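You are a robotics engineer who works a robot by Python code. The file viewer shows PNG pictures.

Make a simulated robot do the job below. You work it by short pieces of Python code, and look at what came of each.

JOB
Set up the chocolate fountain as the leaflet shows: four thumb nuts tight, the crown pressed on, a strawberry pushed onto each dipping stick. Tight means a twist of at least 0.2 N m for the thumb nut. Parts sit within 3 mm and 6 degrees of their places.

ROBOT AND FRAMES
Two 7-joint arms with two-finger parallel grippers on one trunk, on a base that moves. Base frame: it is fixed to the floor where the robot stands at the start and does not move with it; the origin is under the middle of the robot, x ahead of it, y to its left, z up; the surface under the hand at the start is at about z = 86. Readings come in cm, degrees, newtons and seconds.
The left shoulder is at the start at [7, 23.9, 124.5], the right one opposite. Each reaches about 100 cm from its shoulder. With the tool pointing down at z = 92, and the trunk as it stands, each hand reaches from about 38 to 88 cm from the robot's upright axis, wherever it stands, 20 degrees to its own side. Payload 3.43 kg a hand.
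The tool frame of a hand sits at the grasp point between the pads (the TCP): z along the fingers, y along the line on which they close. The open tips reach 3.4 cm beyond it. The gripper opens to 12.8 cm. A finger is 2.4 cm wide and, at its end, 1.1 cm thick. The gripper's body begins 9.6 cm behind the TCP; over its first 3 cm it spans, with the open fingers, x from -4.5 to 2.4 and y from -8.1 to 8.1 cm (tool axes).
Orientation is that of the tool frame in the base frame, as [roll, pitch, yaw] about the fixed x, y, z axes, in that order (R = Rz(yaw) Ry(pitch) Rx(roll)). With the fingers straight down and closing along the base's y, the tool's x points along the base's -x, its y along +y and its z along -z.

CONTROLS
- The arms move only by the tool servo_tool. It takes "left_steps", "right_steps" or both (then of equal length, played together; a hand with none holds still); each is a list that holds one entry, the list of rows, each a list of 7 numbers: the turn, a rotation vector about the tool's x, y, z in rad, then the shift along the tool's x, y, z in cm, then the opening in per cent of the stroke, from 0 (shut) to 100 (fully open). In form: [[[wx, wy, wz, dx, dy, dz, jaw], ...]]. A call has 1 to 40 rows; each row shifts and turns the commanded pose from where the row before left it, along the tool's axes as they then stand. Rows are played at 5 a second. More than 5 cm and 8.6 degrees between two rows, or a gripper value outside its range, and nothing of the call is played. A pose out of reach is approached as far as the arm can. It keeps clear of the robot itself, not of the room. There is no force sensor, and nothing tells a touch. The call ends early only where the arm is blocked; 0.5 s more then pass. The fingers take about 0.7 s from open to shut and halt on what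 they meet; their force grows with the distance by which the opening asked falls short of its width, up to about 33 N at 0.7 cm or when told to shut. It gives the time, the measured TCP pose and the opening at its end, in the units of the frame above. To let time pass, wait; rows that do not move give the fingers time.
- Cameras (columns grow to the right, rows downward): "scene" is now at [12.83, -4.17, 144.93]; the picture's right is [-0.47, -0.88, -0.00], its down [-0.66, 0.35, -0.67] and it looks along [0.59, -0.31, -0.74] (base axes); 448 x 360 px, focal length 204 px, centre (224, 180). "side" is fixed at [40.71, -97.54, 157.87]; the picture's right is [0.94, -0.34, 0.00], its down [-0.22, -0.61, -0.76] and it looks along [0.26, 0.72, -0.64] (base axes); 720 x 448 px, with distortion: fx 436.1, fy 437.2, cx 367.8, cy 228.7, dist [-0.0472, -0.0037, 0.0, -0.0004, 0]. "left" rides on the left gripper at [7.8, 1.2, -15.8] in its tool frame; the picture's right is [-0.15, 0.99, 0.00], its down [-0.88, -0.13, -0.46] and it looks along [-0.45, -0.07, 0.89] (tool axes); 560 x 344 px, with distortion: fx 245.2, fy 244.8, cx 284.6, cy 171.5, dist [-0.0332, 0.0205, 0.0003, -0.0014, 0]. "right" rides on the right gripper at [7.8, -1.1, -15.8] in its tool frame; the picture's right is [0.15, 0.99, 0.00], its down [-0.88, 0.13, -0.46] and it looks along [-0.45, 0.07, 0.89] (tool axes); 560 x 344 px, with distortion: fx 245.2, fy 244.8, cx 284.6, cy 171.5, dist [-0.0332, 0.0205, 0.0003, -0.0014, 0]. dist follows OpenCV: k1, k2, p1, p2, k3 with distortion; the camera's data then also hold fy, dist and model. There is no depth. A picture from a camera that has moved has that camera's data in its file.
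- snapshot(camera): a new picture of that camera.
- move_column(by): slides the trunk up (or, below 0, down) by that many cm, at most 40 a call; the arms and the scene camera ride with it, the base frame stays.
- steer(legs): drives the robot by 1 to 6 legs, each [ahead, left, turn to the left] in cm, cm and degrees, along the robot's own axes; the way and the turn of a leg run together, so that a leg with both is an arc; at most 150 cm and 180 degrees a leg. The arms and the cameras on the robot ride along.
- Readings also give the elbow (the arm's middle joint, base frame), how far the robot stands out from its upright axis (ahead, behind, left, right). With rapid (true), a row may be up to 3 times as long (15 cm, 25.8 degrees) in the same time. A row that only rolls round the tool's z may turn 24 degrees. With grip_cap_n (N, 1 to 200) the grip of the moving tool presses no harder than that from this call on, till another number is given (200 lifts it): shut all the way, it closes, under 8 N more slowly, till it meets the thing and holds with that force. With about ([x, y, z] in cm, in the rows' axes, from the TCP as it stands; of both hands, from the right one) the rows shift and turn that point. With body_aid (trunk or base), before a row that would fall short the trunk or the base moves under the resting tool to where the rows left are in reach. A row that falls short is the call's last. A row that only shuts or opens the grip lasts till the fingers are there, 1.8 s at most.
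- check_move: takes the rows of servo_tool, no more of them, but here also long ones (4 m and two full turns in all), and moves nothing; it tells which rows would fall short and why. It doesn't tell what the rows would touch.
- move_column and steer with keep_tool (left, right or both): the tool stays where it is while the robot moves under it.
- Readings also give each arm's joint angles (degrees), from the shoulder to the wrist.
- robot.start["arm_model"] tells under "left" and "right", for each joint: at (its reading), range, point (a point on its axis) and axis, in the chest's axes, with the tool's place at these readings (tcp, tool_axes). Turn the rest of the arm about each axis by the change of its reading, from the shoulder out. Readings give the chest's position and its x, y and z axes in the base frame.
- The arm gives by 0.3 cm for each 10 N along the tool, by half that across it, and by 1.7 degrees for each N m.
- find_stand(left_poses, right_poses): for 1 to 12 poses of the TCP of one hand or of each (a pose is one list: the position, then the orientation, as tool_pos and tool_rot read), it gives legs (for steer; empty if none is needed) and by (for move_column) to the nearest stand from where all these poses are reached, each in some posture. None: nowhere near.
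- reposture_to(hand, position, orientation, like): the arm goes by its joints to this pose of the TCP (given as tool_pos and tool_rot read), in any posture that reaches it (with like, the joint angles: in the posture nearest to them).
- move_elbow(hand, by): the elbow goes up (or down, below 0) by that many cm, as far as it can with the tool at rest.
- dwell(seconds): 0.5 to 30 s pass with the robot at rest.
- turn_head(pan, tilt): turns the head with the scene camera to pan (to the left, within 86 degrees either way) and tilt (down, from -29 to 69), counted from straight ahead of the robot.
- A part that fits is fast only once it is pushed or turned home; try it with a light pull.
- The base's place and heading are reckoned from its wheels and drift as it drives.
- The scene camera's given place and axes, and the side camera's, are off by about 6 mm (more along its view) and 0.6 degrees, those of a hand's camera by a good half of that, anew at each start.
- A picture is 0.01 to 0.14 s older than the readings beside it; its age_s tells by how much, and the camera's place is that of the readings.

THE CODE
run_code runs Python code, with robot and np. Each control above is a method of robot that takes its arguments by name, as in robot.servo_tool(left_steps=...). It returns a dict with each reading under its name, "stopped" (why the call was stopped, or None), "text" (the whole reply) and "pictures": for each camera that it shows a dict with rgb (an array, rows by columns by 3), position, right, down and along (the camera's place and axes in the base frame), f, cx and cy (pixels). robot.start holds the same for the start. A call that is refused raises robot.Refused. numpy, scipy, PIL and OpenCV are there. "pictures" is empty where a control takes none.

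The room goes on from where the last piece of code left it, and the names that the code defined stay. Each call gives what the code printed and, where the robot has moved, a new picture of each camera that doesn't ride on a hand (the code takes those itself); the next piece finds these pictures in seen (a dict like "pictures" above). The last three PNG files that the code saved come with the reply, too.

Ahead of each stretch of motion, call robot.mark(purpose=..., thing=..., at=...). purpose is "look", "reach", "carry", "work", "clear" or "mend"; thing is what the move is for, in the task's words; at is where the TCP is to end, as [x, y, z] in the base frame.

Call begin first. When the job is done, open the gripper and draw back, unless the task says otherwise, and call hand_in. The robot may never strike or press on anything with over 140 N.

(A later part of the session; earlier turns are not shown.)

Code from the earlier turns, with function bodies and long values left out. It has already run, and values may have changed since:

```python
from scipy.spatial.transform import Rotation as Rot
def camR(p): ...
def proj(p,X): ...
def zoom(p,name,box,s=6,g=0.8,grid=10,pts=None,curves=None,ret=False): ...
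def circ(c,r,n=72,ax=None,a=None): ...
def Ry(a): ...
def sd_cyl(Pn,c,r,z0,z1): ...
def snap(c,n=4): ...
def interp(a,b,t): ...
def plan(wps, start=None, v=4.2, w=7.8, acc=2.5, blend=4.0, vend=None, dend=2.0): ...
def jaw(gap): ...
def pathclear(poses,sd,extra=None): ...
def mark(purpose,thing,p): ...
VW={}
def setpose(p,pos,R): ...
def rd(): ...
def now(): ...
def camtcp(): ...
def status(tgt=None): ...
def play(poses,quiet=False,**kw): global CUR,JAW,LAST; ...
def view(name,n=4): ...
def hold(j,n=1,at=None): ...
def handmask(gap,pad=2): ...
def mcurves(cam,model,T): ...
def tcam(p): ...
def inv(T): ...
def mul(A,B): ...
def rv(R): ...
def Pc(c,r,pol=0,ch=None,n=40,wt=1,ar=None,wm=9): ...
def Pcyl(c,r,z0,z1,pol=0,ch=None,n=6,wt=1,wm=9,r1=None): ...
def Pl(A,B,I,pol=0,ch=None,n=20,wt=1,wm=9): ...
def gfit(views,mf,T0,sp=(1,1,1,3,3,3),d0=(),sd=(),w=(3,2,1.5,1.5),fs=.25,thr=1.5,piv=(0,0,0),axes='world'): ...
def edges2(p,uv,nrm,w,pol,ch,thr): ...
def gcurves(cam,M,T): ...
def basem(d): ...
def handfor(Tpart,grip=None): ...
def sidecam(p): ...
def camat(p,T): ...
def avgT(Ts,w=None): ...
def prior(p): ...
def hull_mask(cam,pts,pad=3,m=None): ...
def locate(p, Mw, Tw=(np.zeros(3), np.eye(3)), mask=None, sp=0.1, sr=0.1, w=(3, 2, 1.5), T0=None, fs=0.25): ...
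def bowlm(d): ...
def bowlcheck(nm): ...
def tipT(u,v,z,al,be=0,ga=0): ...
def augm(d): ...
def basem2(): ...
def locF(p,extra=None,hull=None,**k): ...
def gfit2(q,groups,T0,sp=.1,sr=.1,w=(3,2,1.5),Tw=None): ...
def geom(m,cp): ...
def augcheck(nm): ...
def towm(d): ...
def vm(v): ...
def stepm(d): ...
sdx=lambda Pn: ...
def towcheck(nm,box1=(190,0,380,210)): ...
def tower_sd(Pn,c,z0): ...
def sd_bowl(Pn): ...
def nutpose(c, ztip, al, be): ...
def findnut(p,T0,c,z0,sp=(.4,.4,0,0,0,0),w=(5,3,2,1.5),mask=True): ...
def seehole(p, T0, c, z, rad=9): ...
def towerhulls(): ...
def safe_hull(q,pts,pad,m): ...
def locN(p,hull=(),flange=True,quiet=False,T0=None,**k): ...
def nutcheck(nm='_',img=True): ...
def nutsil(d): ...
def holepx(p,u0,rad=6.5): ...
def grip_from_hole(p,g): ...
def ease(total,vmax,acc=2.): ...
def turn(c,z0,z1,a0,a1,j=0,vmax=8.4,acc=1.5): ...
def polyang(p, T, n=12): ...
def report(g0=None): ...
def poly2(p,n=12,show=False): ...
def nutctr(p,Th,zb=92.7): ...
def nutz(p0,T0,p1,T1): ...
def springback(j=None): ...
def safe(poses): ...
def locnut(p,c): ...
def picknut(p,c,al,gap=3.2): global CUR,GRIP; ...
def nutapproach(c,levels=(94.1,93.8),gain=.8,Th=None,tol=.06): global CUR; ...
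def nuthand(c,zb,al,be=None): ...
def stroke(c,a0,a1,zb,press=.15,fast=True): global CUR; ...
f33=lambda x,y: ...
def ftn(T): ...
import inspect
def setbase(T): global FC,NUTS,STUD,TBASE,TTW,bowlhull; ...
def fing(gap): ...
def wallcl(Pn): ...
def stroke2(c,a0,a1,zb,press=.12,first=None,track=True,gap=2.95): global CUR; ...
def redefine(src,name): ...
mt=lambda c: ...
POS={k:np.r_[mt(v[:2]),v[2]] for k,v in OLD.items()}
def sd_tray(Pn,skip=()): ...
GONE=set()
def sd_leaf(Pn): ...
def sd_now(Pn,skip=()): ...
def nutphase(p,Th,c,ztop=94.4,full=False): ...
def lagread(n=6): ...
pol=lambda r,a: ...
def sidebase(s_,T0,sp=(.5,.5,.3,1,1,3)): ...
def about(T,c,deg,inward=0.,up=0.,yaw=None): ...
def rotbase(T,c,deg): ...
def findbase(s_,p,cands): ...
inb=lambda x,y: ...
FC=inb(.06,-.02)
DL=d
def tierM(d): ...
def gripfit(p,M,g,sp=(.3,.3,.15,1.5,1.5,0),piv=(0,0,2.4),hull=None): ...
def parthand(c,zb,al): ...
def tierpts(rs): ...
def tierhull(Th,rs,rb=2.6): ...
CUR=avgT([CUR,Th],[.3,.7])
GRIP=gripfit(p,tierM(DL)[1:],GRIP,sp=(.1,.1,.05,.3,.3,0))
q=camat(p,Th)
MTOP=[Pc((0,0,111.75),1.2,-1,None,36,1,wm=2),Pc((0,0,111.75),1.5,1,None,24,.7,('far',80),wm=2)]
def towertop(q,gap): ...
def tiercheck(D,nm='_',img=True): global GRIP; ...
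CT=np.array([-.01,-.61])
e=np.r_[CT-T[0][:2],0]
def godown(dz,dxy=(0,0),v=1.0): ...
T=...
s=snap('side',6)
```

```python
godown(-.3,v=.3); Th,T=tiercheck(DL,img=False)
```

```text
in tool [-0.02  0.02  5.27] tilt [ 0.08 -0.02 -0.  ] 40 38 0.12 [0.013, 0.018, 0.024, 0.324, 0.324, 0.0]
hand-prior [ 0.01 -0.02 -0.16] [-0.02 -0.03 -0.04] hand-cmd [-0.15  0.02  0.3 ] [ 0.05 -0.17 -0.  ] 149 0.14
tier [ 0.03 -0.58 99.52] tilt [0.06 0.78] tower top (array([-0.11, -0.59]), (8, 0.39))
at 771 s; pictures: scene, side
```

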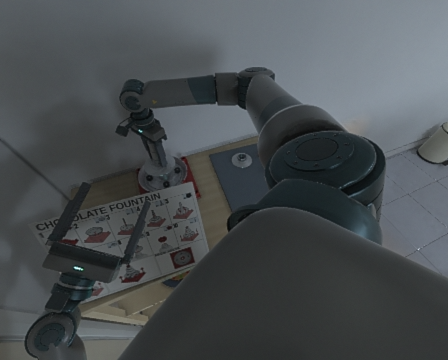

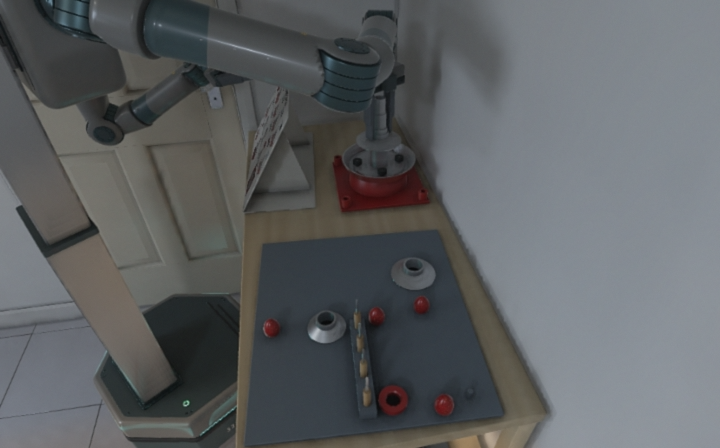

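```python
SEAT={'tL':99.52}
def tower_sd(Pn,c,z0):
    L=[sd_cyl(Pn,c,r,z0,z0+h) for r,h in ((2.35,7.8),(2.05,11.7),(1.8,15.7),(1.52,19.75))]
    for k,zb in SEAT.items():
        if k=='cr': L.append(sd_cyl(Pn,c,2.5,zb,zb+1.9)); continue
        r0,r1=dict(tL=(6.07,2.5),tM=(4.95,2.2),tS=(3.85,1.95))[k]; L+=[sd_cyl(Pn,c,r1+(r0-r1)*t,zb,zb+1.7-1.6*t+.15) for t in (0,.25,.5,.75,1)]+[sd_cyl(Pn,c,r1,zb,zb+2.9)]
    return np.minimum.reduce(L)
def leave_tower(gap,dz=.4):
    global CUR
    up=(CUR[0]+[0,0,dz],CUR[1]); mark('clear','tier',up[0]); play([(*up,0),(*up,jaw(gap))],quiet=True); p=view('_'); return p
p=leave_tower(6.2); Th=locN(p,hull=[tierhull(Th,6.1)]); CUR=avgT([CUR,Th],[.3,.7])
q=camat(p,Th); T,_,i=gfit([(q,handmask(p['gap'],2))],lambda d:tierM(DL)[1:],(np.r_[FC,99.52],np.eye(3)),sp=(.2,.2,.3,1,1,0),piv=(0,0,0)); print('tier rests',T[0],rv(T[1]),i)
xb=-CUR[1][:,0]*[1,1,0]; cT=POS['tM'][:2]+[-.12,.16]
wps=[(CUR[0]+4.5*xb+[0,0,1.2],CUR[1],jaw(6.2),1.5),(*tipT(3.5,-14,103.5,120,0),jaw(6.2),5),(*tipT(*cT+[.3,1.5],97,120,0),jaw(6),3),(*tipT(*cT,92.5,120,0),jaw(6))]
ps=plan(wps); print(pathclear(ps,sd_now))
mark('reach','middle tier',[*cT,91.9]); play(safe(ps))
p=view('m1',6); q=camat(p,prior(p))
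T,DM_,i=gfit([(q,handmask(p['gap'],2))],tierM,(np.r_[cT,86.5],np.eye(3)),sp=(.5,.5,0,0,0,0),d0=(1.85,2.8,.1,4.95),sd=(.1,.3,0,.2),w=(4,3,2,1.5)); print(T[0],DM_,i); TM_=T
zoom(q,'r.png',(200,50,380,210),6,curves=gcurves(q,tierM(DM_),T),g=.8)
```

```text
hand-prior [-0.02 -0.03 -0.17] [-0.02 -0.03  0.02] hand-cmd [-0.2  -0.03 -0.14] [ 0.08 -0.05  0.06] 146 0.13
tier rests [ 0.04 -0.57 99.47] [0.07 0.66 0.  ] {'n': 42, 'inl': 41, 'med': 0.13, 'sd': [0.007, 0.007, 0.026, 0.299, 0.394, 0.0]}
[0.6 1.1 2.7 4.5 4.8 5.1 5.6 6.1 6.6 7.1 6.2 4.  3.2]
t=774.9 stop=None read tips [  0.26 -37.43  92.75] ori [120.    0.   -0.1] gap 6.09 q [43.1, 89.0, -76.4, 89.4, -90.6, 56.5, -84.5] elbow [-25. -51. 138.] chest z 140.76
   read-cmd [-0.03  0.05  0.25] rot [ 0.05 -0.09  0.  ] | cam-cmd [ 0.08 -0.25  0.34] rot [-0.05 -0.17  0.12]
[  0.23 -37.51  86.5 ] [1.86 2.8  0.1  4.97] {'n': 106, 'inl': 106, 'med': 0.03, 'sd': [0.005, 0.005, 0.0, 0.0, 0.0, 0.0, 0.004, 0.022, 0.0, 0.004]}
r.png px = 199.583 + x/6, 49.5833 + y/6
at 775 s; pictures: scene, side, r.png
```

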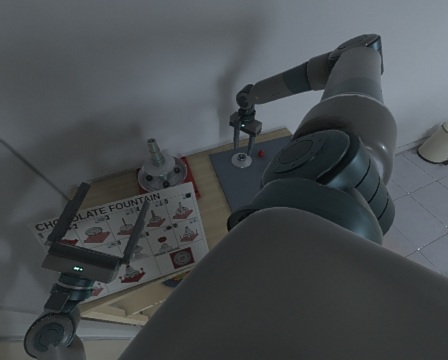

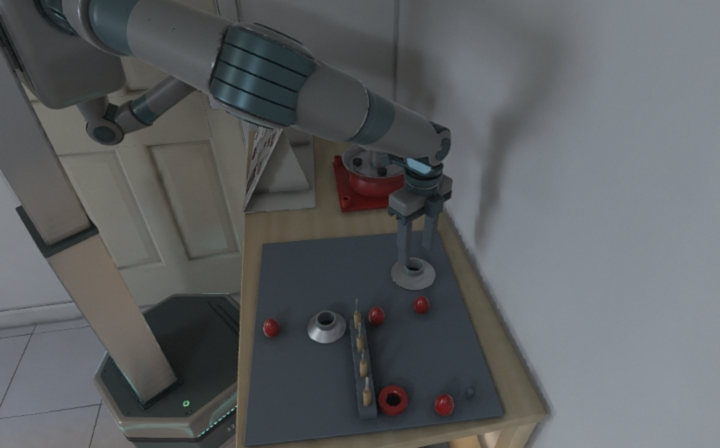

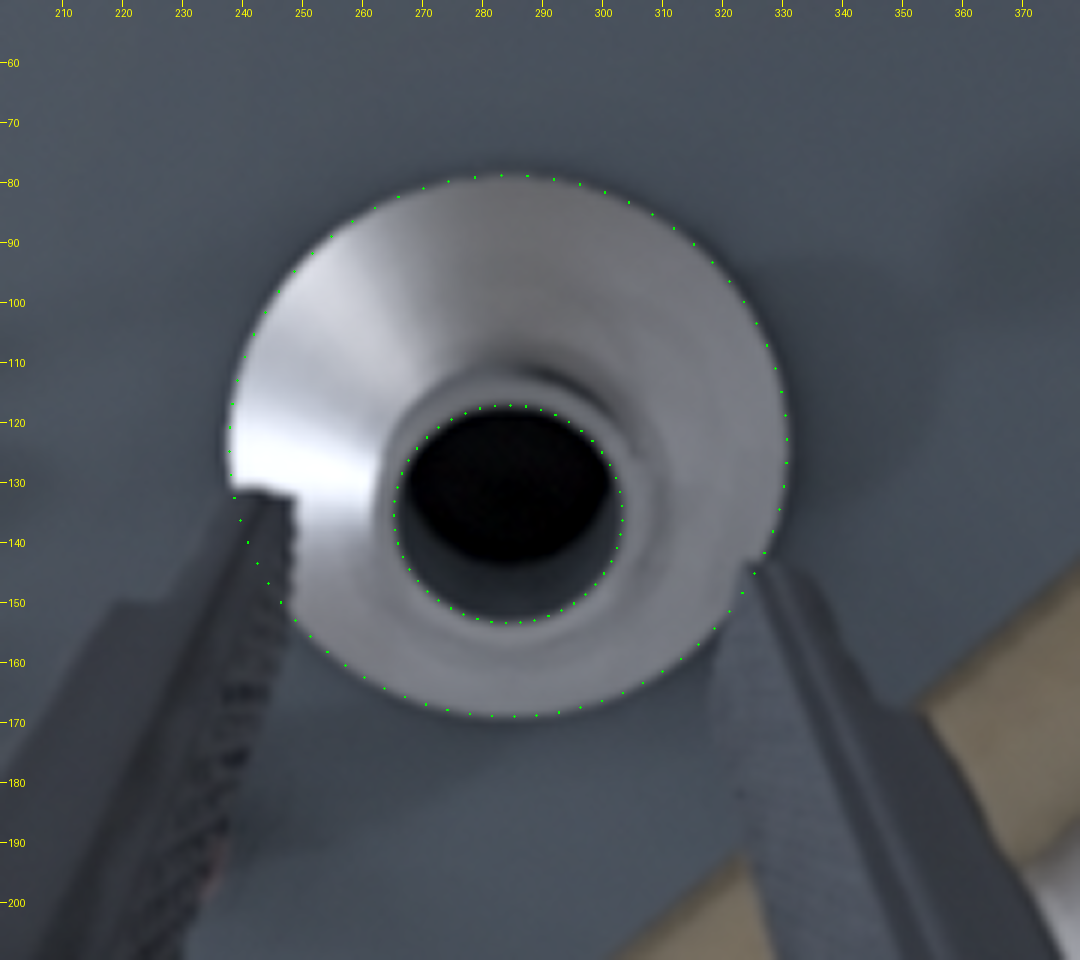

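```python
def picktier(p,T,D,al,name):
    global CUR,GRIP
    T0=prior(p); CUR=(CUR[0]*.2+T0[0]*.8,avgT([CUR,T0])[1]); cT=T[0][:2]; wd=2*(D[0]+.35)
    G=tipT(*cT,88.48,al,0)
    play(safe(plan([(G[0]+[0,0,1.5],G[1],jaw(wd+1.1),1),(*G,jaw(wd+.8))],v=1.8,acc=2)+[(*G,0)]),grip_cap_n=20)
    p=view('_'); g0=mul(inv(prior(p)),T); g0=(g0[0]*[1,0,1],g0[1]); GRIP=gripfit(p,tierM(D),g0,sp=(.3,.3,.3,1.5,1.5,0)); GONE.add(name); print('gap',p['gap'],wd)
    if abs(p['gap']-wd)>.2: raise RuntimeError('gap')
picktier(VW['m1'],TM_,DM_,120,'tM')
B=parthand(CT,113.0,120)
wps=[(CUR[0]+[0,.3,9],CUR[1],0,5),(*parthand(CT+[0,-13],117,120),0,8),(B[0]+[0,0,3],B[1],0,2.5),(*B,0)]
ps=plan(wps,v=4); print(pathclear([(a,b,jaw(4.4)) for a,b,_ in ps],sd_now,tierpts(5)))
mark('carry','middle tier',parthand(FC,103.5,120)[0]); play(safe(ps))
Th,T=tiercheck(DM_)
```

```text
t=777.3 stop=None read tips [  0.26 -37.39  88.37] ori [120.   -0.2   0. ] gap 4.37 q [40.4, 85.3, -77.8, 85.2, -90.8, 52.5, -85.3] elbow [-24. -50. 136.] chest z 140.76
   read-cmd [ 0.03  0.11 -0.11] rot [0.17 0.1  0.  ] | cam-cmd [-0.09  0.12  0.02] rot [-0.07  0.13  0.03]
in tool [-0.02  0.02  5.34] tilt [ 0.02 -0.08 -0.  ] 95 95 0.1 [0.006, 0.005, 0.014, 0.13, 0.104, 0.0]
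gap 4.37 4.4121849466166525
[3.5 3.6 5.  7.8 7.8 7.8 7.9 7.9 7.9 7.9 8.  6.8 5.  4.6 4.2 2.2 1.3]
t=781.2 stop=None read tips [ -0.11  -0.21 114.96] ori [120.   -0.3   0.1] gap 4.38 q [77.1, 57.4, -68.8, 100.2, -95.1, 101.2, -44.0] elbow [-12. -32. 136.] chest z 140.44
   read-cmd [-0.07  0.39  0.02] rot [0.08 0.1  0.  ] | cam-cmd [-0.16  0.48  0.06] rot [-0.07  0.02  0.01]
in tool [-0.04  0.02  5.36] tilt [ 0.07  0.64 -0.  ] 39 35 0.12 [0.015, 0.02, 0.028, 0.385, 0.3, 0.0]
hand-prior [ 0.13 -0.2  -0.19] [-0.09 -0.04 -0.08] hand-cmd [ 0.02  0.24 -0.15] [-0.09  0.02 -0.07] 173 0.14
tier [  0.02  -0.39 112.83] tilt [0.43 0.4 ] tower top (array([-0.18, -0.73]), (14, 0.3))
r.png px = 214.583 + x/6, 89.5833 + y/6
at 781 s; pictures: scene, side, r.png
```

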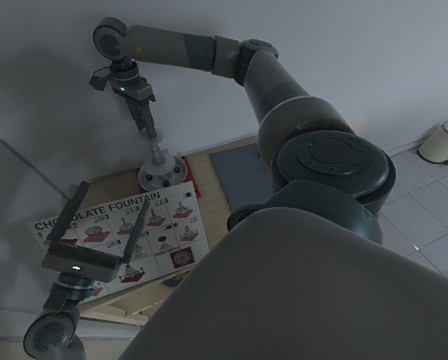

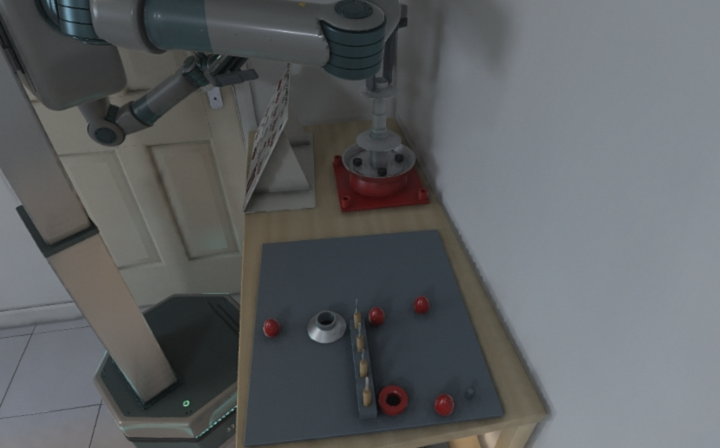

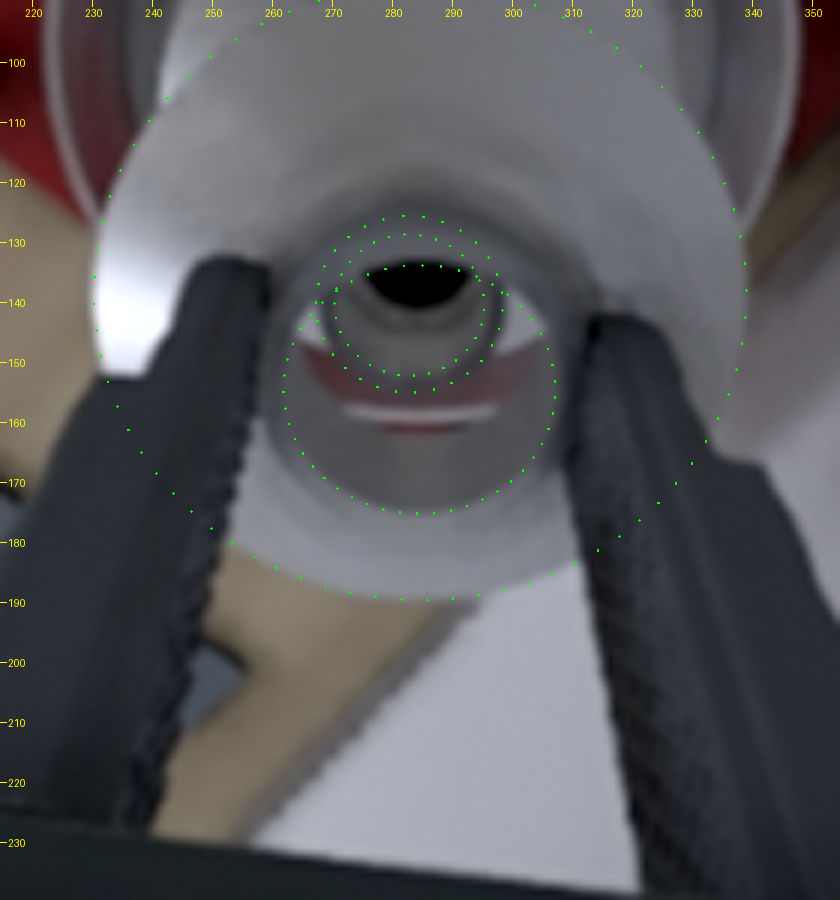

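```python
redefine(inspect.getsource(tiercheck).replace("tierM(D)[1:],GRIP,sp=(.1,.1,.15,.5,.5,0))","tierM(D)[1:],G0,sp=(.05,.05,.1,.2,.2,0))"),'tiercheck')
G0=(np.array([-.02,.02,5.34]),GRIP[1]@Rot.from_rotvec(GRIP[1].T@np.radians([-.07,-.64,0])).as_matrix())
CT=np.array([0,-.6]); e=np.r_[CT-T[0][:2],0]
ps=plan([(CUR[0]+e+[0,0,-.7],CUR[1],0,.3),(CUR[0]+e+[.08,0,108.0-T[0][2]],CUR[1],0)],v=1.6,acc=2); play(ps,quiet=True)
Th,T=tiercheck(DM_,img=False)
godown(107.7-T[0][2],CT-T[0][:2],v=.3); Th,T=tiercheck(DM_)
```

```text
in tool [-0.02  0.02  5.35] tilt [0.06 0.12 0.  ] 45 35 0.12 [0.01, 0.012, 0.023, 0.186, 0.173, 0.0]
hand-prior [ 0.13 -0.07 -0.12] [-0.05 -0.05 -0.03] hand-cmd [-0.01  0.03 -0.23] [-0.09 -0.02  0.03] 162 0.13
tier [  0.04  -0.79 107.93] tilt [-0.02  0.1 ] tower top (array([-0.02, -0.6 ]), (59, 0.21))
in tool [-0.03  0.02  5.36] tilt [0.03 0.2  0.  ] 42 39 0.13 [0.011, 0.012, 0.024, 0.187, 0.173, 0.0]
hand-prior [ 0.09 -0.04 -0.18] [-0.04 -0.05 -0.09] hand-cmd [ 0.04  0.03 -0.29] [-0.1  -0.04 -0.06] 171 0.13
tier [  0.06  -0.61 107.62] tilt [0.05 0.08] tower top (array([-0.02, -0.6 ]), (57, 0.25))
r.png px = 214.583 + x/6, 89.5833 + y/6
at 784 s; pictures: scene, side, r.png
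```

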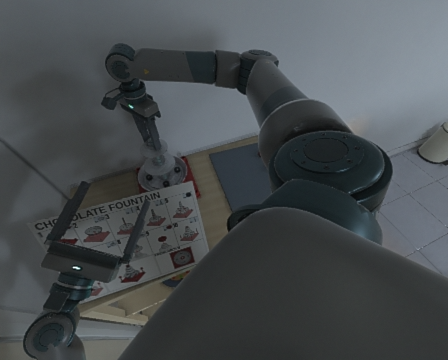

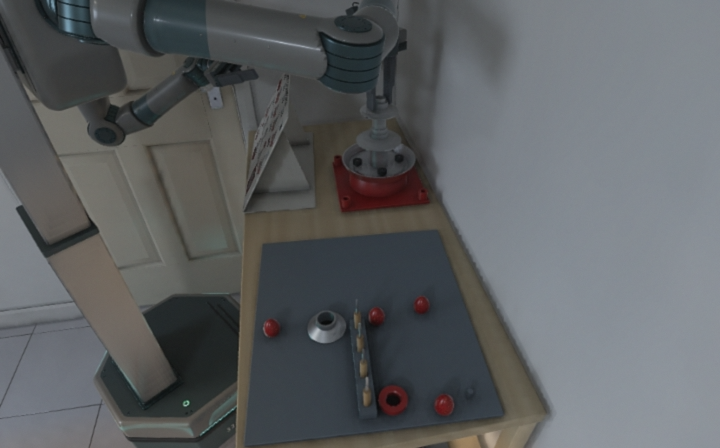

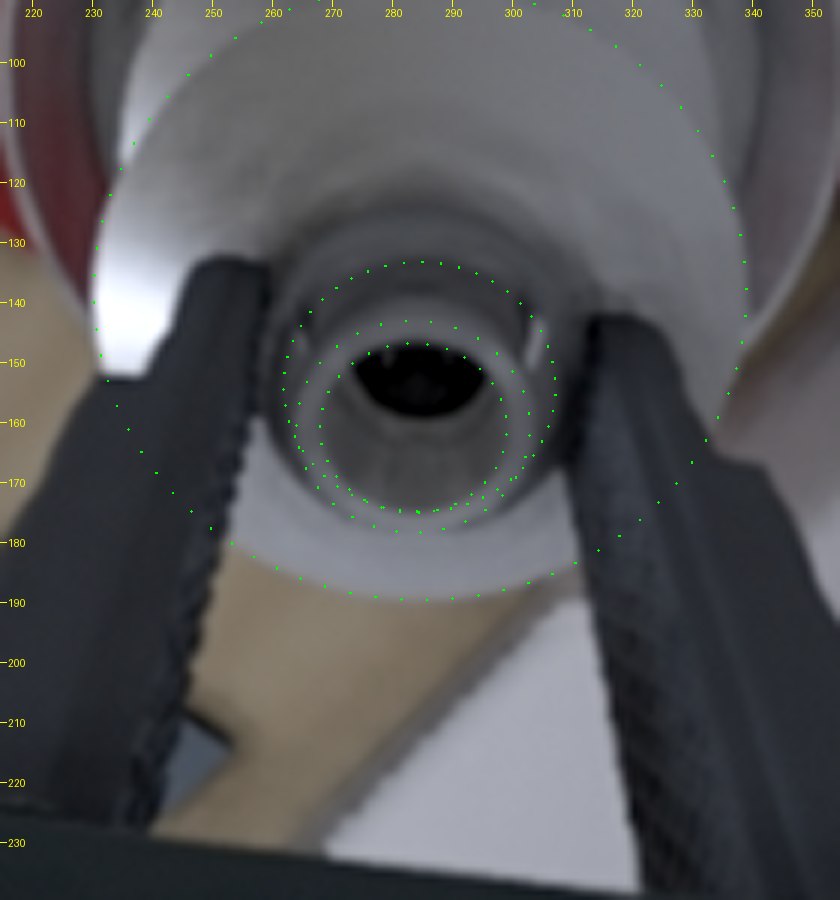

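```python
e=np.r_[CT-T[0][:2],0]; z0=T[0][2]
play([(CUR[0]+e*t+[0,0,z],CUR[1],0) for t,z in ((.9,-.08),(1,-.3),(1,-.6),(1,-.9))],quiet=True); Th,T=tiercheck(DM_,img=False)
if T[0][2]<z0-.7:
    godown(103.25-T[0][2],.5*(CT-T[0][:2]),v=1.0); Th,T=tiercheck(DM_)
s=snap('side',6); zoom(sidecam(s),'s.png',(335,80,425,200),8,grid=0,g=.8)
```

```text
in tool [-0.12 -0.04  5.  ] tilt [-0.   -0.31 -0.  ] 40 31 0.25 [0.01, 0.014, 0.033, 0.19, 0.187, 0.0]
hand-prior [ 0.06 -0.09 -0.24] [-0.06 -0.02 -0.02] hand-cmd [ 0.08  0.08 -0.41] [-0.14 -0.02  0.01] 167 0.14
tier [  0.04  -0.67 106.97] tilt [-0.41 -0.18] tower top (array([-0.02, -0.6 ]), (37, 0.13))
s.png px = 334.562 + x/8, 79.5625 + y/8
at 785 s; pictures: scene, side, s.png
```

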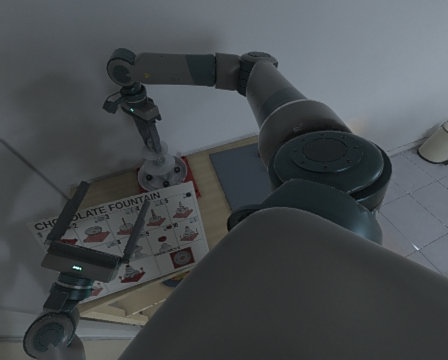

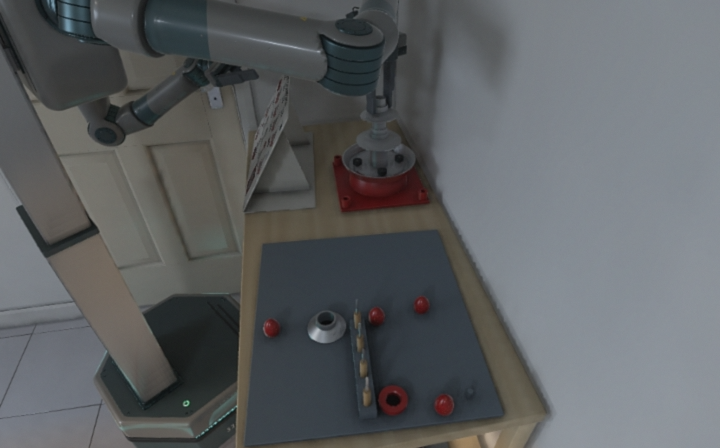

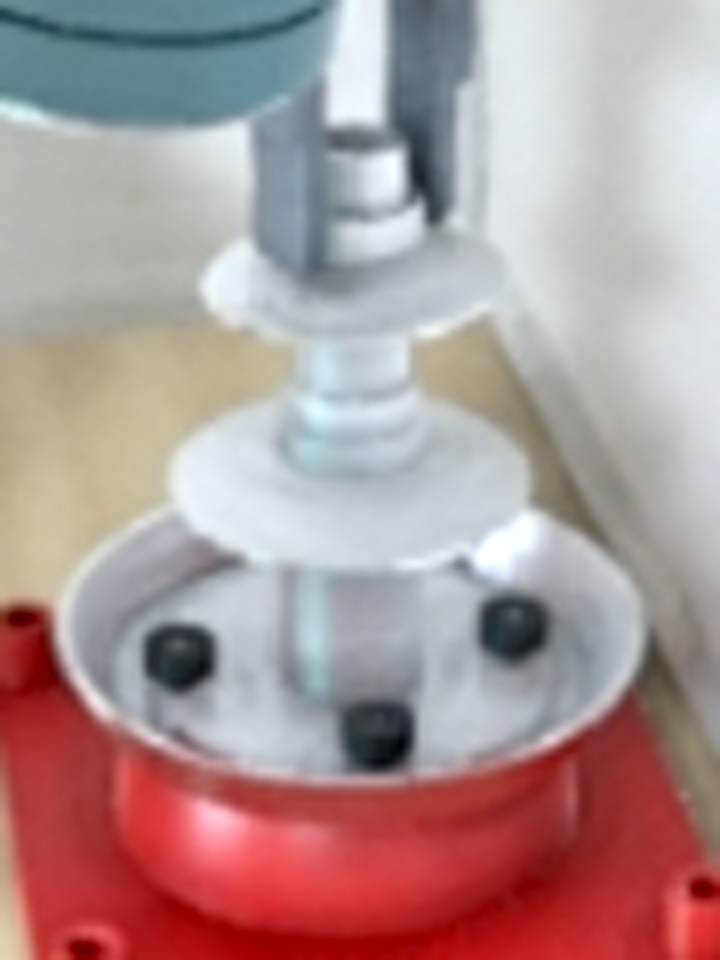

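```python
p=VW['_']; best=None
for ty in (-8,-4,0,4,8):
    g=(G0[0]+[0,0,-.2],Ry(ty)@G0[1]); g=(g[0]+G0[1]@[0,0,2.4]-g[1]@[0,0,2.4],g[1])
    Tg,_,i=gfit([(tcam(p),handmask(p['gap'],2))],lambda d:tierM(DM_),g,sp=(.3,.1,.3,1,6,0),piv=(0,0,2.4),thr=1.); print(ty,Tg[0],rv(Tg[1]@G0[1].T),i['n'],i['inl'],i['med'])
    if best is None or i['inl']>best[1]: best=(Tg,i['inl'])
Tg=best[0]; T=mul(Th,Tg); print(T[0],rv(T[1]))
Ts,_,i=gfit([(sidecam(s),None)],lambda d:tierM(DM_)[1:],T,sp=(.2,.2,.2,5,5,0),piv=(0,0,0)); print('side',Ts[0],rv(Ts[1]),i)
q=camat(p,Th)
zoom(q,'r.png',(215,70,355,210),7,curves=gcurves(q,tierM(DM_),T)+[proj(q,circ([*CT,z],r,30)) for r,z in ((1.2,111.75),(1.5,111.75))],g=1)
zoom(sidecam(s),'s.png',(350,85,410,145),14,grid=0,g=1,curves=gcurves(sidecam(s),tierM(DM_),T))
```

```text
-8 [-0.21  0.05  5.48] [-0.63 -5.54  0.04] 59 48 0.13
-4 [-0.2   0.05  5.47] [-0.58 -5.44  0.02] 60 49 0.13
0 [-0.21  0.05  5.48] [-0.48 -5.48  0.  ] 61 48 0.12
4 [-0.15  0.02  5.43] [0.64 1.18 0.02] 44 32 0.18
8 [-0.05  0.11  4.95] [0.42 0.8  0.03] 30 19 0.14
[  0.15  -0.7  106.49] [-4.57 -3.25 -0.01]
side [  0.13  -0.56 106.68] [-2.77 -1.99 -0.01] {'n': 43, 'inl': 34, 'med': 0.19, 'sd': [0.038, 0.175, 0.09, 0.295, 0.335, 0.0]}
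r.png px = 214.571 + x/7, 69.5714 + y/7
s.png px = 349.536 + x/14, 84.5357 + y/14
at 785 s; pictures: r.png, s.png
```

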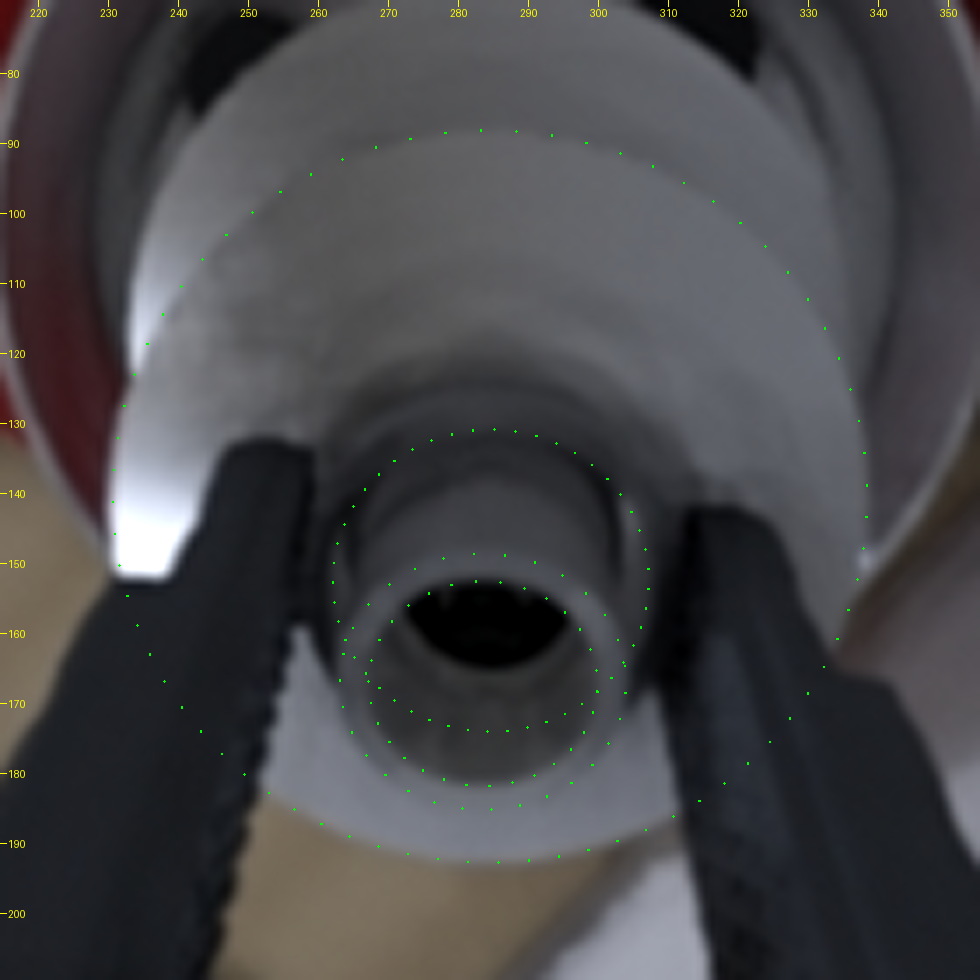

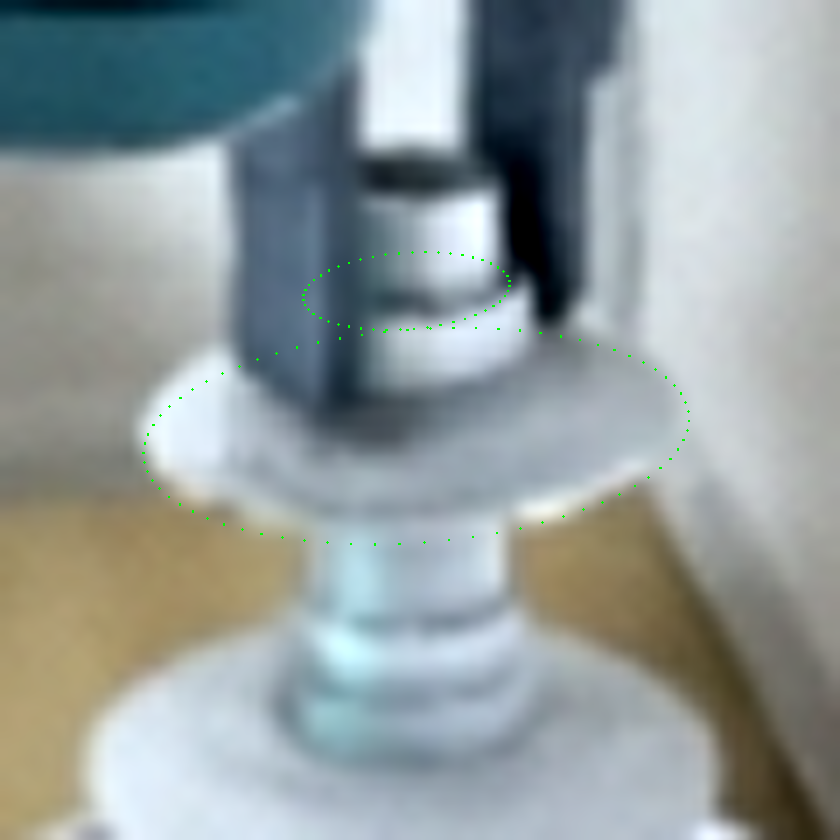

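```python
qs=sidecam(s)
TLs,_,i=gfit([(qs,None)],lambda d:[Pc((0,0,.12),6.07,0,None,60,1,('near',130))],(np.array([.02,-.59,99.52]),np.eye(3)),sp=(.3,0,.3,0,0,0),thr=1); print('large tier by side',TLs[0],i)
def side_off(qs,d): return setpose(qs,qs['position']+d,camR(qs))
qs2=side_off(qs,np.array([.02,-.59,99.52])-TLs[0])
Mh=tierM(DM_); 
ms=np.zeros(qs['rgb'].shape[:2],bool); ms[:113,363:394]=True
for z_,tx in ((.3,0),(.5,-2),(.2,-3),(.6,0)):
    T0=(T[0]+[0,0,z_],Rot.from_rotvec(np.radians(tx*np.array([.87,.5,0]))).as_matrix()@T[1])
    T2,_,i=gfit([(q,handmask(p['gap'],2)),(qs2,ms)],lambda d:[Pc((0,0,DM_[1]),DM_[0],-1,None,24,1,('near',60),wm=2),Pc((0,0,.12),DM_[3],0,None,72,1)],T0,sp=(.3,.3,.4,5,5,0),piv=(0,0,1),thr=1.); print(T2[0],rv(T2[1]),i['n'],i['inl'],i['med'])
zoom(q,'r.png',(215,70,355,210),7,curves=gcurves(q,tierM(DM_),T2),g=1)
zoom(qs2,'s.png',(350,85,410,160),12,grid=0,g=1,curves=gcurves(qs2,tierM(DM_),T2)+gcurves(qs2,tierM(DL),(np.array([.02,-.59,99.52]),np.eye(3)))+[proj(qs2,circ([*CT,z],r,24)) for z,r in ((111.75,1.5),(103.6,2.05))])
```

```text
large tier by side [-0.02 -0.59 99.6 ] {'n': 60, 'inl': 52, 'med': 0.24, 'sd': [0.019, 0.0, 0.018, 0.0, 0.0, 0.0]}
[  0.14  -0.68 106.55] [-4.62 -2.49  0.02] 117 78 0.25
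[  0.14  -0.68 106.55] [-4.61 -2.53  0.03] 117 80 0.25
[  0.14  -0.68 106.55] [-4.61 -2.49  0.04] 117 76 0.25
[  0.14  -0.68 106.55] [-4.64 -2.47  0.02] 117 77 0.25
r.png px = 214.571 + x/7, 69.5714 + y/7
s.png px = 349.542 + x/12, 84.5417 + y/12
at 785 s; pictures: r.png, s.png
```

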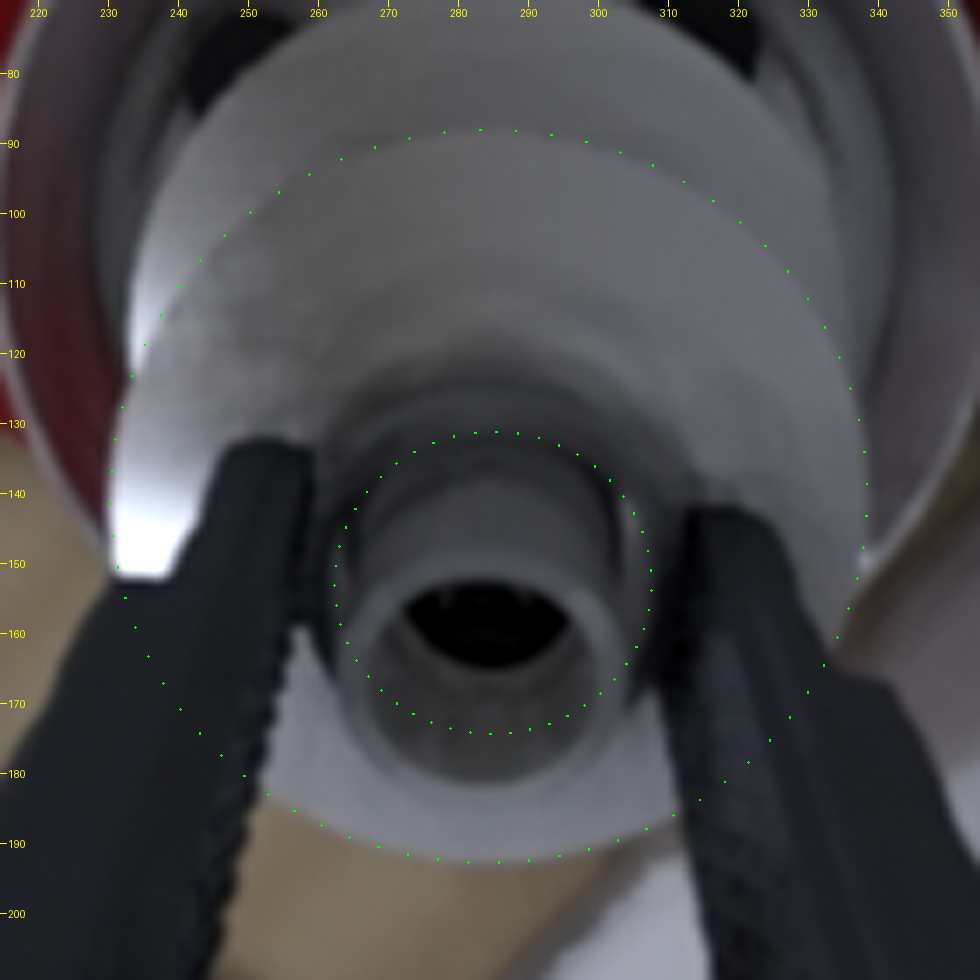

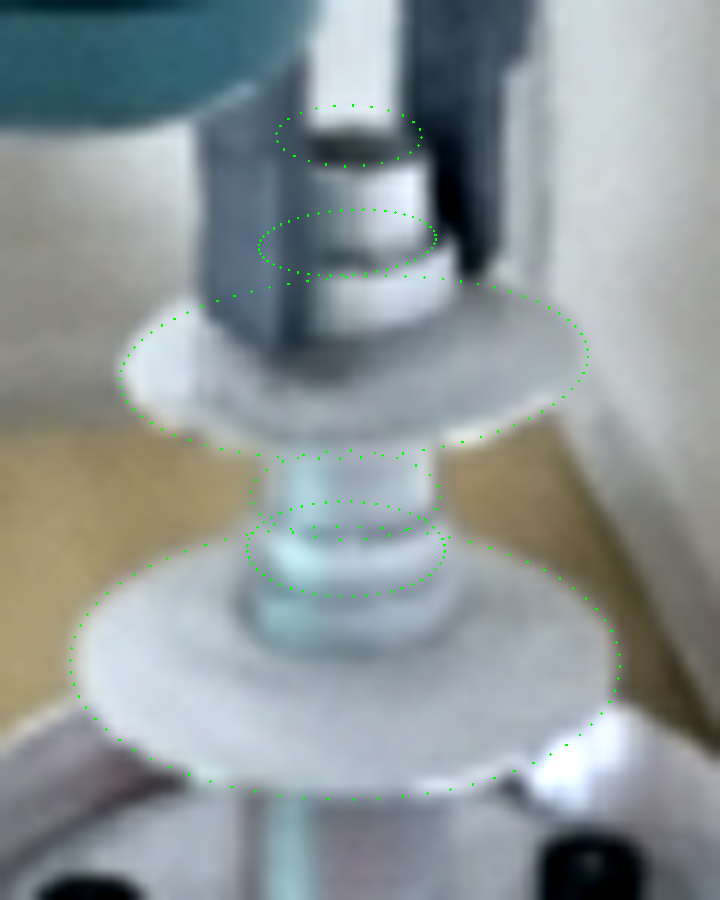

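```python
GRIP=mul(inv(Th),T2); G0=GRIP
def level(T,c,dz=0,piv=(0,0,.6),frac=1.):
    # new commanded pose that sets the part upright on axis c
    ax=T[1][:,2]; w=np.cross(ax,[0,0,1.])*frac; Rn=Rot.from_rotvec(w).as_matrix(); P_=T[0]+T[1]@piv; Pn=np.r_[c,P_[2]+dz]; Pc_=P_-Th[0]+CUR[0]
    return Pc_+(Pn-P_)+Rn@(CUR[0]-Pc_),Rn@CUR[1]
N_=level(T2,np.array([.04,-.61]),-.4); mark('mend','middle tier',N_[0])
play([interp((*CUR,0),(*N_,0),t) for t in (.2,.5,.8,1)],quiet=True)
def tiercheck2(D,img=True):
    global GRIP
    p=view('_',6); Th=locN(p,hull=[tierhull(prior(p),D[3])]); q=camat(p,Th)
    GRIP=gripfit(p,[Pc((0,0,D[1]),D[0],-1,None,24,1,('near',60),wm=2),Pc((0,0,.12),D[3],0,None,72,1)],GRIP,sp=(.05,.05,.1,.3,3,0)); T=mul(Th,GRIP); print('tier',T[0],'tilt',rv(T[1])[:2])
    if img: zoom(q,'r.png',(215,70,355,230),6,curves=gcurves(q,tierM(D),T)+[proj(q,circ([*FC,z],r,30)) for r,z in ((1.2,111.75),(1.5,111.75))],g=.9)
    return Th,T
Th,T=tiercheck2(DM_)
```

```text
hand-prior [ 0.09 -0.08 -0.1 ] [-0.09 -0.05 -0.06] hand-cmd [ 0.09  0.03 -0.31] [-0.19 -0.17 -0.08] 189 0.13
in tool [-0.2   0.04  5.46] tilt [-0.47 -0.46 -0.  ] 68 58 0.14 [0.007, 0.009, 0.022, 0.177, 0.117, 0.0]
tier [  0.08  -0.67 106.2 ] tilt [-0.22 -0.79]
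r.png px = 214.583 + x/6, 69.5833 + y/6
at 786 s; pictures: scene, side, r.png
```

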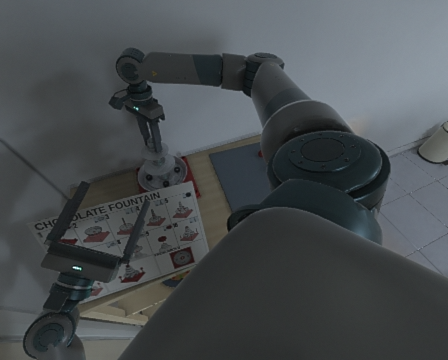

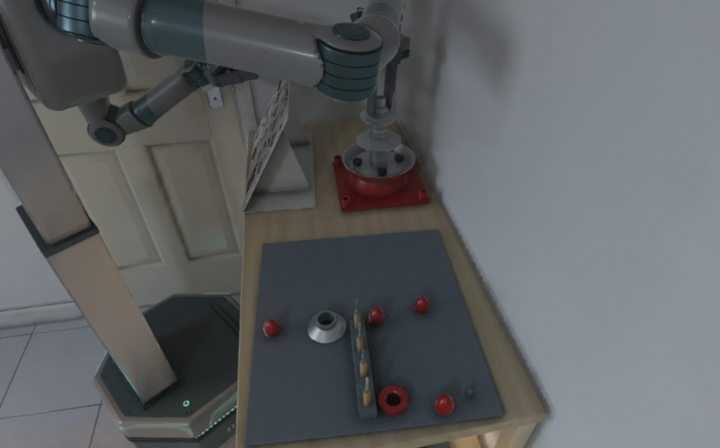

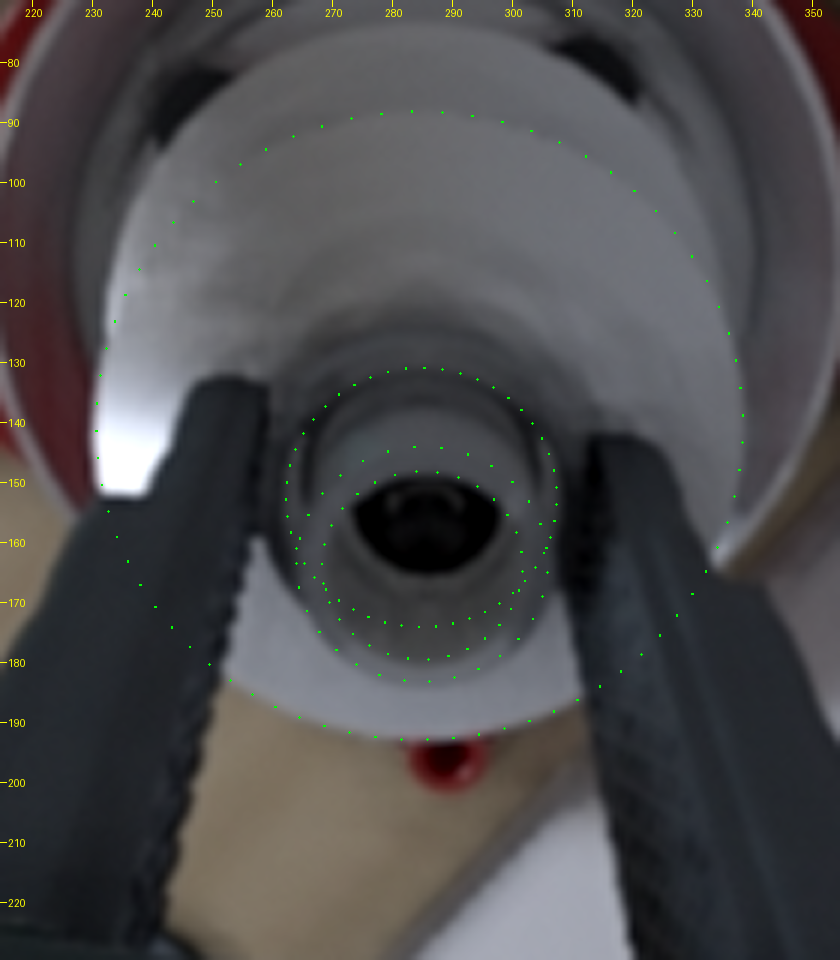

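```python
mark('carry','middle tier',CUR[0]-[0,0,2.8])
godown(103.8-T[0][2],[-.04,.04],v=.9); Th,T=tiercheck2(DM_,img=False)
if T[0][2]<104:
    godown(103.2-T[0][2],.3*(np.array([.04,-.61])-T[0][:2]),v=.35); Th,T=tiercheck2(DM_)
s=snap('side',6); zoom(sidecam(s),'s.png',(335,80,425,200),8,grid=0,g=.8)
```

```text
hand-prior [ 0.09 -0.08 -0.1 ] [-0.01 -0.05 -0.04] hand-cmd [ 0.07  0.03 -0.24] [-0.16 -0.36 -0.06] 174 0.13
in tool [-0.2   0.03  5.27] tilt [ 0.14 -0.87  0.  ] 57 45 0.12 [0.009, 0.011, 0.027, 0.213, 0.177, 0.0]
tier [  0.04  -0.65 104.05] tilt [-1.01 -1.3 ]
s.png px = 334.562 + x/8, 79.5625 + y/8
at 788 s; pictures: scene, side, s.png
```

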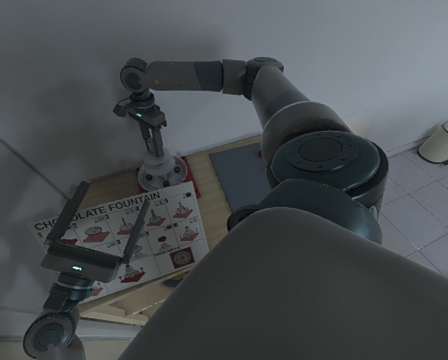

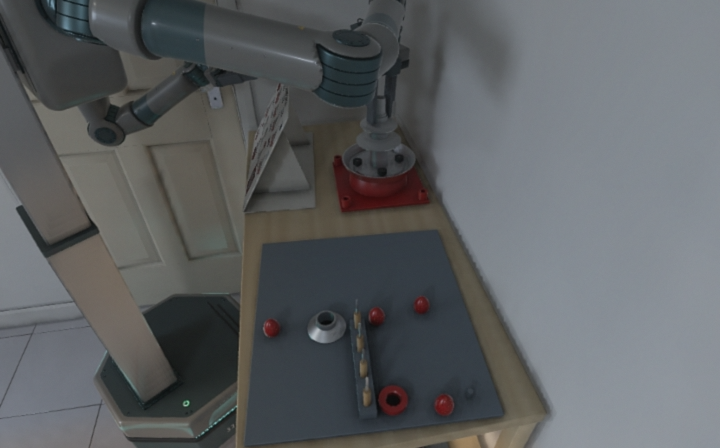

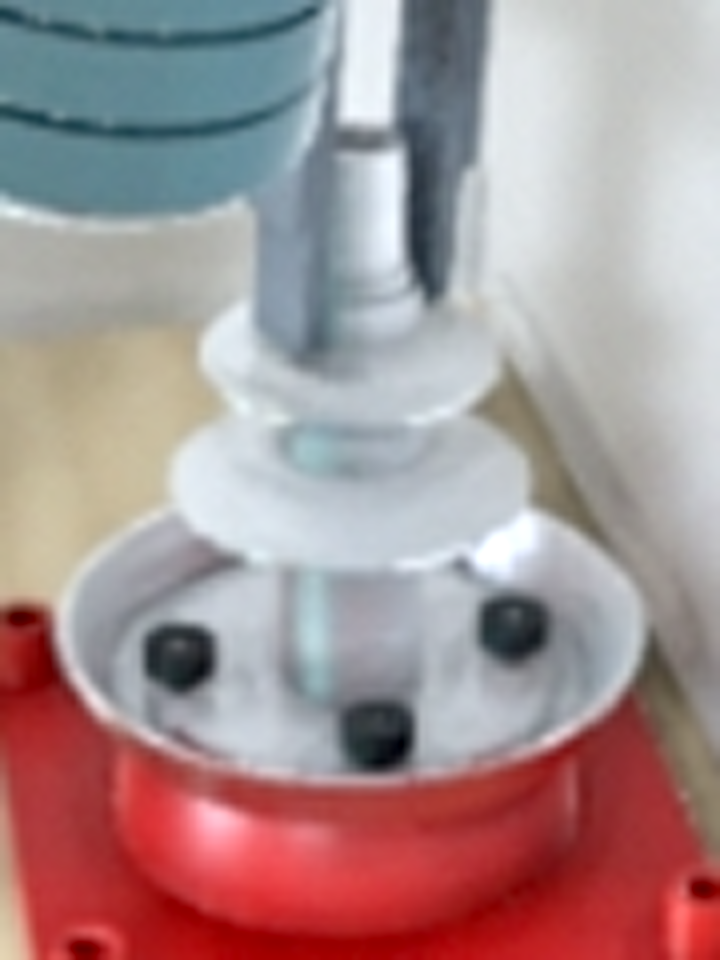

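```python
godown(-.65,[0,.02],v=.35); Th,T=tiercheck2(DM_)
```

```text
hand-prior [ 0.03 -0.07 -0.05] [ 0.01 -0.   -0.07] hand-cmd [ 0.06 -0.   -0.14] [-0.1  -0.39 -0.11] 174 0.13
in tool [-0.21  0.04  5.33] tilt [-0.03  0.2  -0.  ] 50 43 0.13 [0.009, 0.012, 0.027, 0.225, 0.199, 0.0]
tier [  0.03  -0.65 103.45] tilt [-0.76 -1.25]
r.png px = 214.583 + x/6, 69.5833 + y/6
at 789 s; pictures: scene, side, r.png
```

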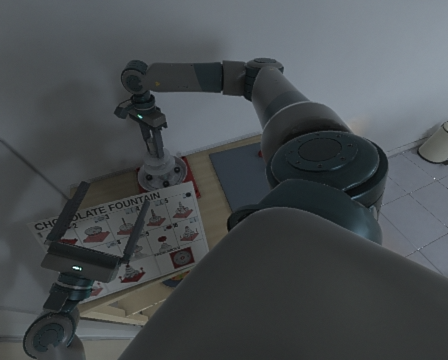

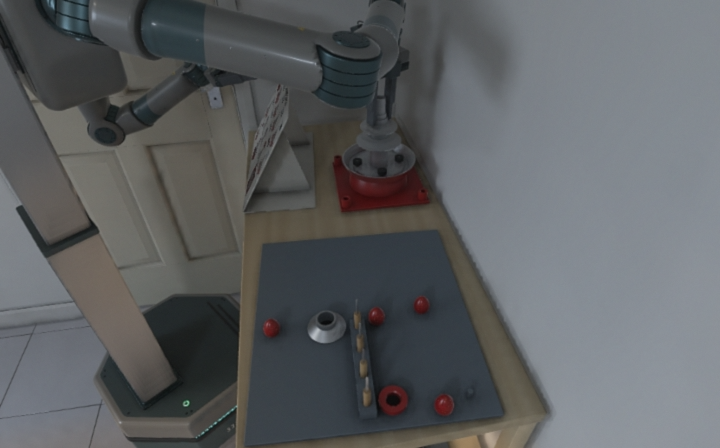

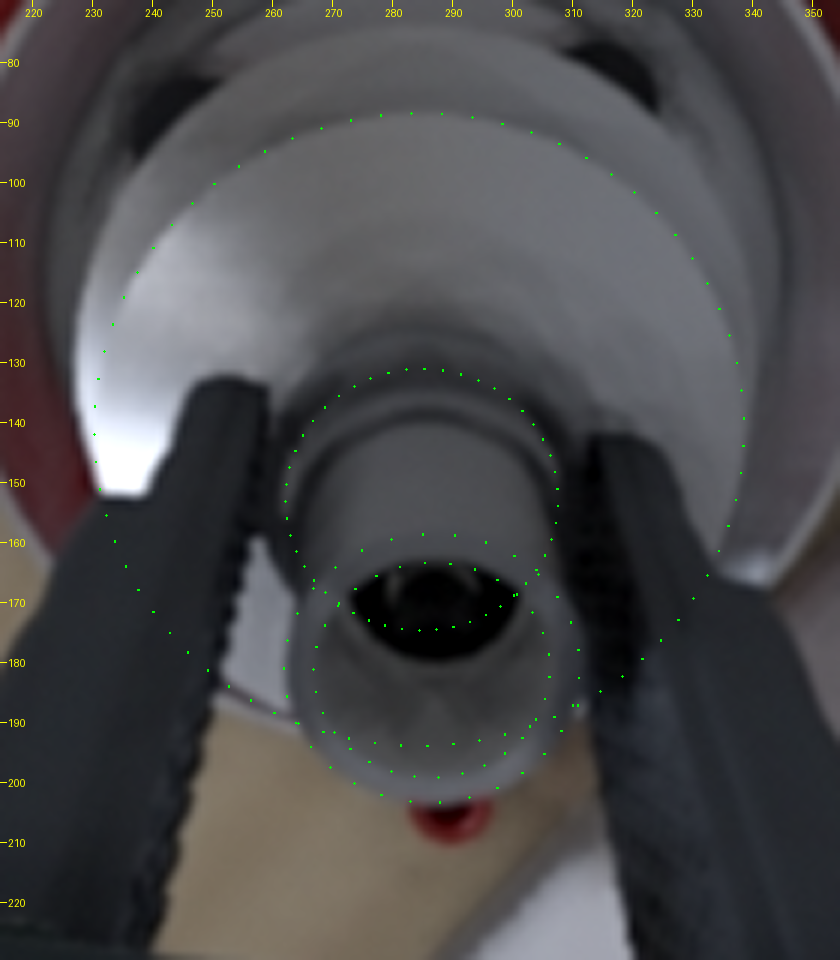

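```python
p=leave_tower(5.6,.12); Th=locN(p,hull=[tierhull(Th,5)]); CUR=avgT([CUR,Th],[.3,.7])
q=camat(p,Th); T,_,i=gfit([(q,handmask(p['gap'],2))],lambda d:[Pc((0,0,.12),DM_[3],0,None,72,1)],(np.r_[.02,-.62,103.45],np.eye(3)),sp=(.1,.1,.2,1,1,0),piv=(0,0,0),thr=1); print('tier rests',T[0],rv(T[1]),i)
SEAT['tM']=103.45
xb=-CUR[1][:,0]*[1,1,0]; cT=POS['tS'][:2]+[-.12,.16]
wps=[(CUR[0]+4.5*xb+[0,0,1.2],CUR[1],jaw(5.6),1.5),(*tipT(0,-15,107,120,-1),jaw(5.6),6),(*tipT(*cT+[.3,2.5],98.5,120,0),jaw(5.4),4),(*tipT(*cT,92.5,120,0),jaw(5.4))]
ps=plan(wps); print(pathclear(ps,sd_now))
mark('reach','small tier',[*cT,91.9]); play(safe(ps))
p=view('n1',6); q=camat(p,prior(p))
T,DS_,i=gfit([(q,handmask(p['gap'],2))],tierM,(np.r_[cT,86.5],np.eye(3)),sp=(.5,.5,0,0,0,0),d0=(1.57,2.8,.1,3.87),sd=(.1,.3,0,.2),w=(4,3,2,1.5)); print(T[0],DS_,i); TS_=T
zoom(q,'r.png',(200,50,380,210),6,curves=gcurves(q,tierM(DS_),T),g=.8)
s=snap('side',6); zoom(sidecam(s),'s.png',(335,80,425,200),8,grid=0,g=.8)
```

```text
hand-prior [ 0.09 -0.04 -0.21] [-0.   -0.04 -0.05] hand-cmd [-0.08  0.16 -0.3 ] [-0.12 -0.29 -0.06] 175 0.13
tier rests [  0.04  -0.66 103.33] [ 0.68 -0.25  0.  ] {'n': 44, 'inl': 37, 'med': 0.11, 'sd': [0.007, 0.006, 0.039, 0.496, 0.626, 0.0]}
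[ 0.5  1.2  2.9  4.6  7.3 10.2 12.3 14.4 16.6 17.  13.7 10.8  8.7  6.8  4.8  3.6  3. ]
t=793.9 stop=None read tips [-20.09 -48.17  92.51] ori [120.   -0.3   0.1] gap 5.35 q [48.3, 110.7, -106.0, 112.4, -99.1, 33.6, -80.7] elbow [-36. -57. 148.] chest z 140.56
   read-cmd [0.16 0.04 0.01] rot [0.21 0.24 0.  ] | cam-cmd [0.02 0.05 0.03] rot [0.01 0.26 0.04]
[-20.27 -48.11  86.5 ] [1.6  2.82 0.1  3.84] {'n': 110, 'inl': 110, 'med': 0.06, 'sd': [0.005, 0.005, 0.0, 0.0, 0.0, 0.0, 0.004, 0.022, 0.0, 0.004]}
r.png px = 199.583 + x/6, 49.5833 + y/6
s.png px = 334.562 + x/8, 79.5625 + y/8
at 794 s; pictures: scene, side, r.png, s.png
```

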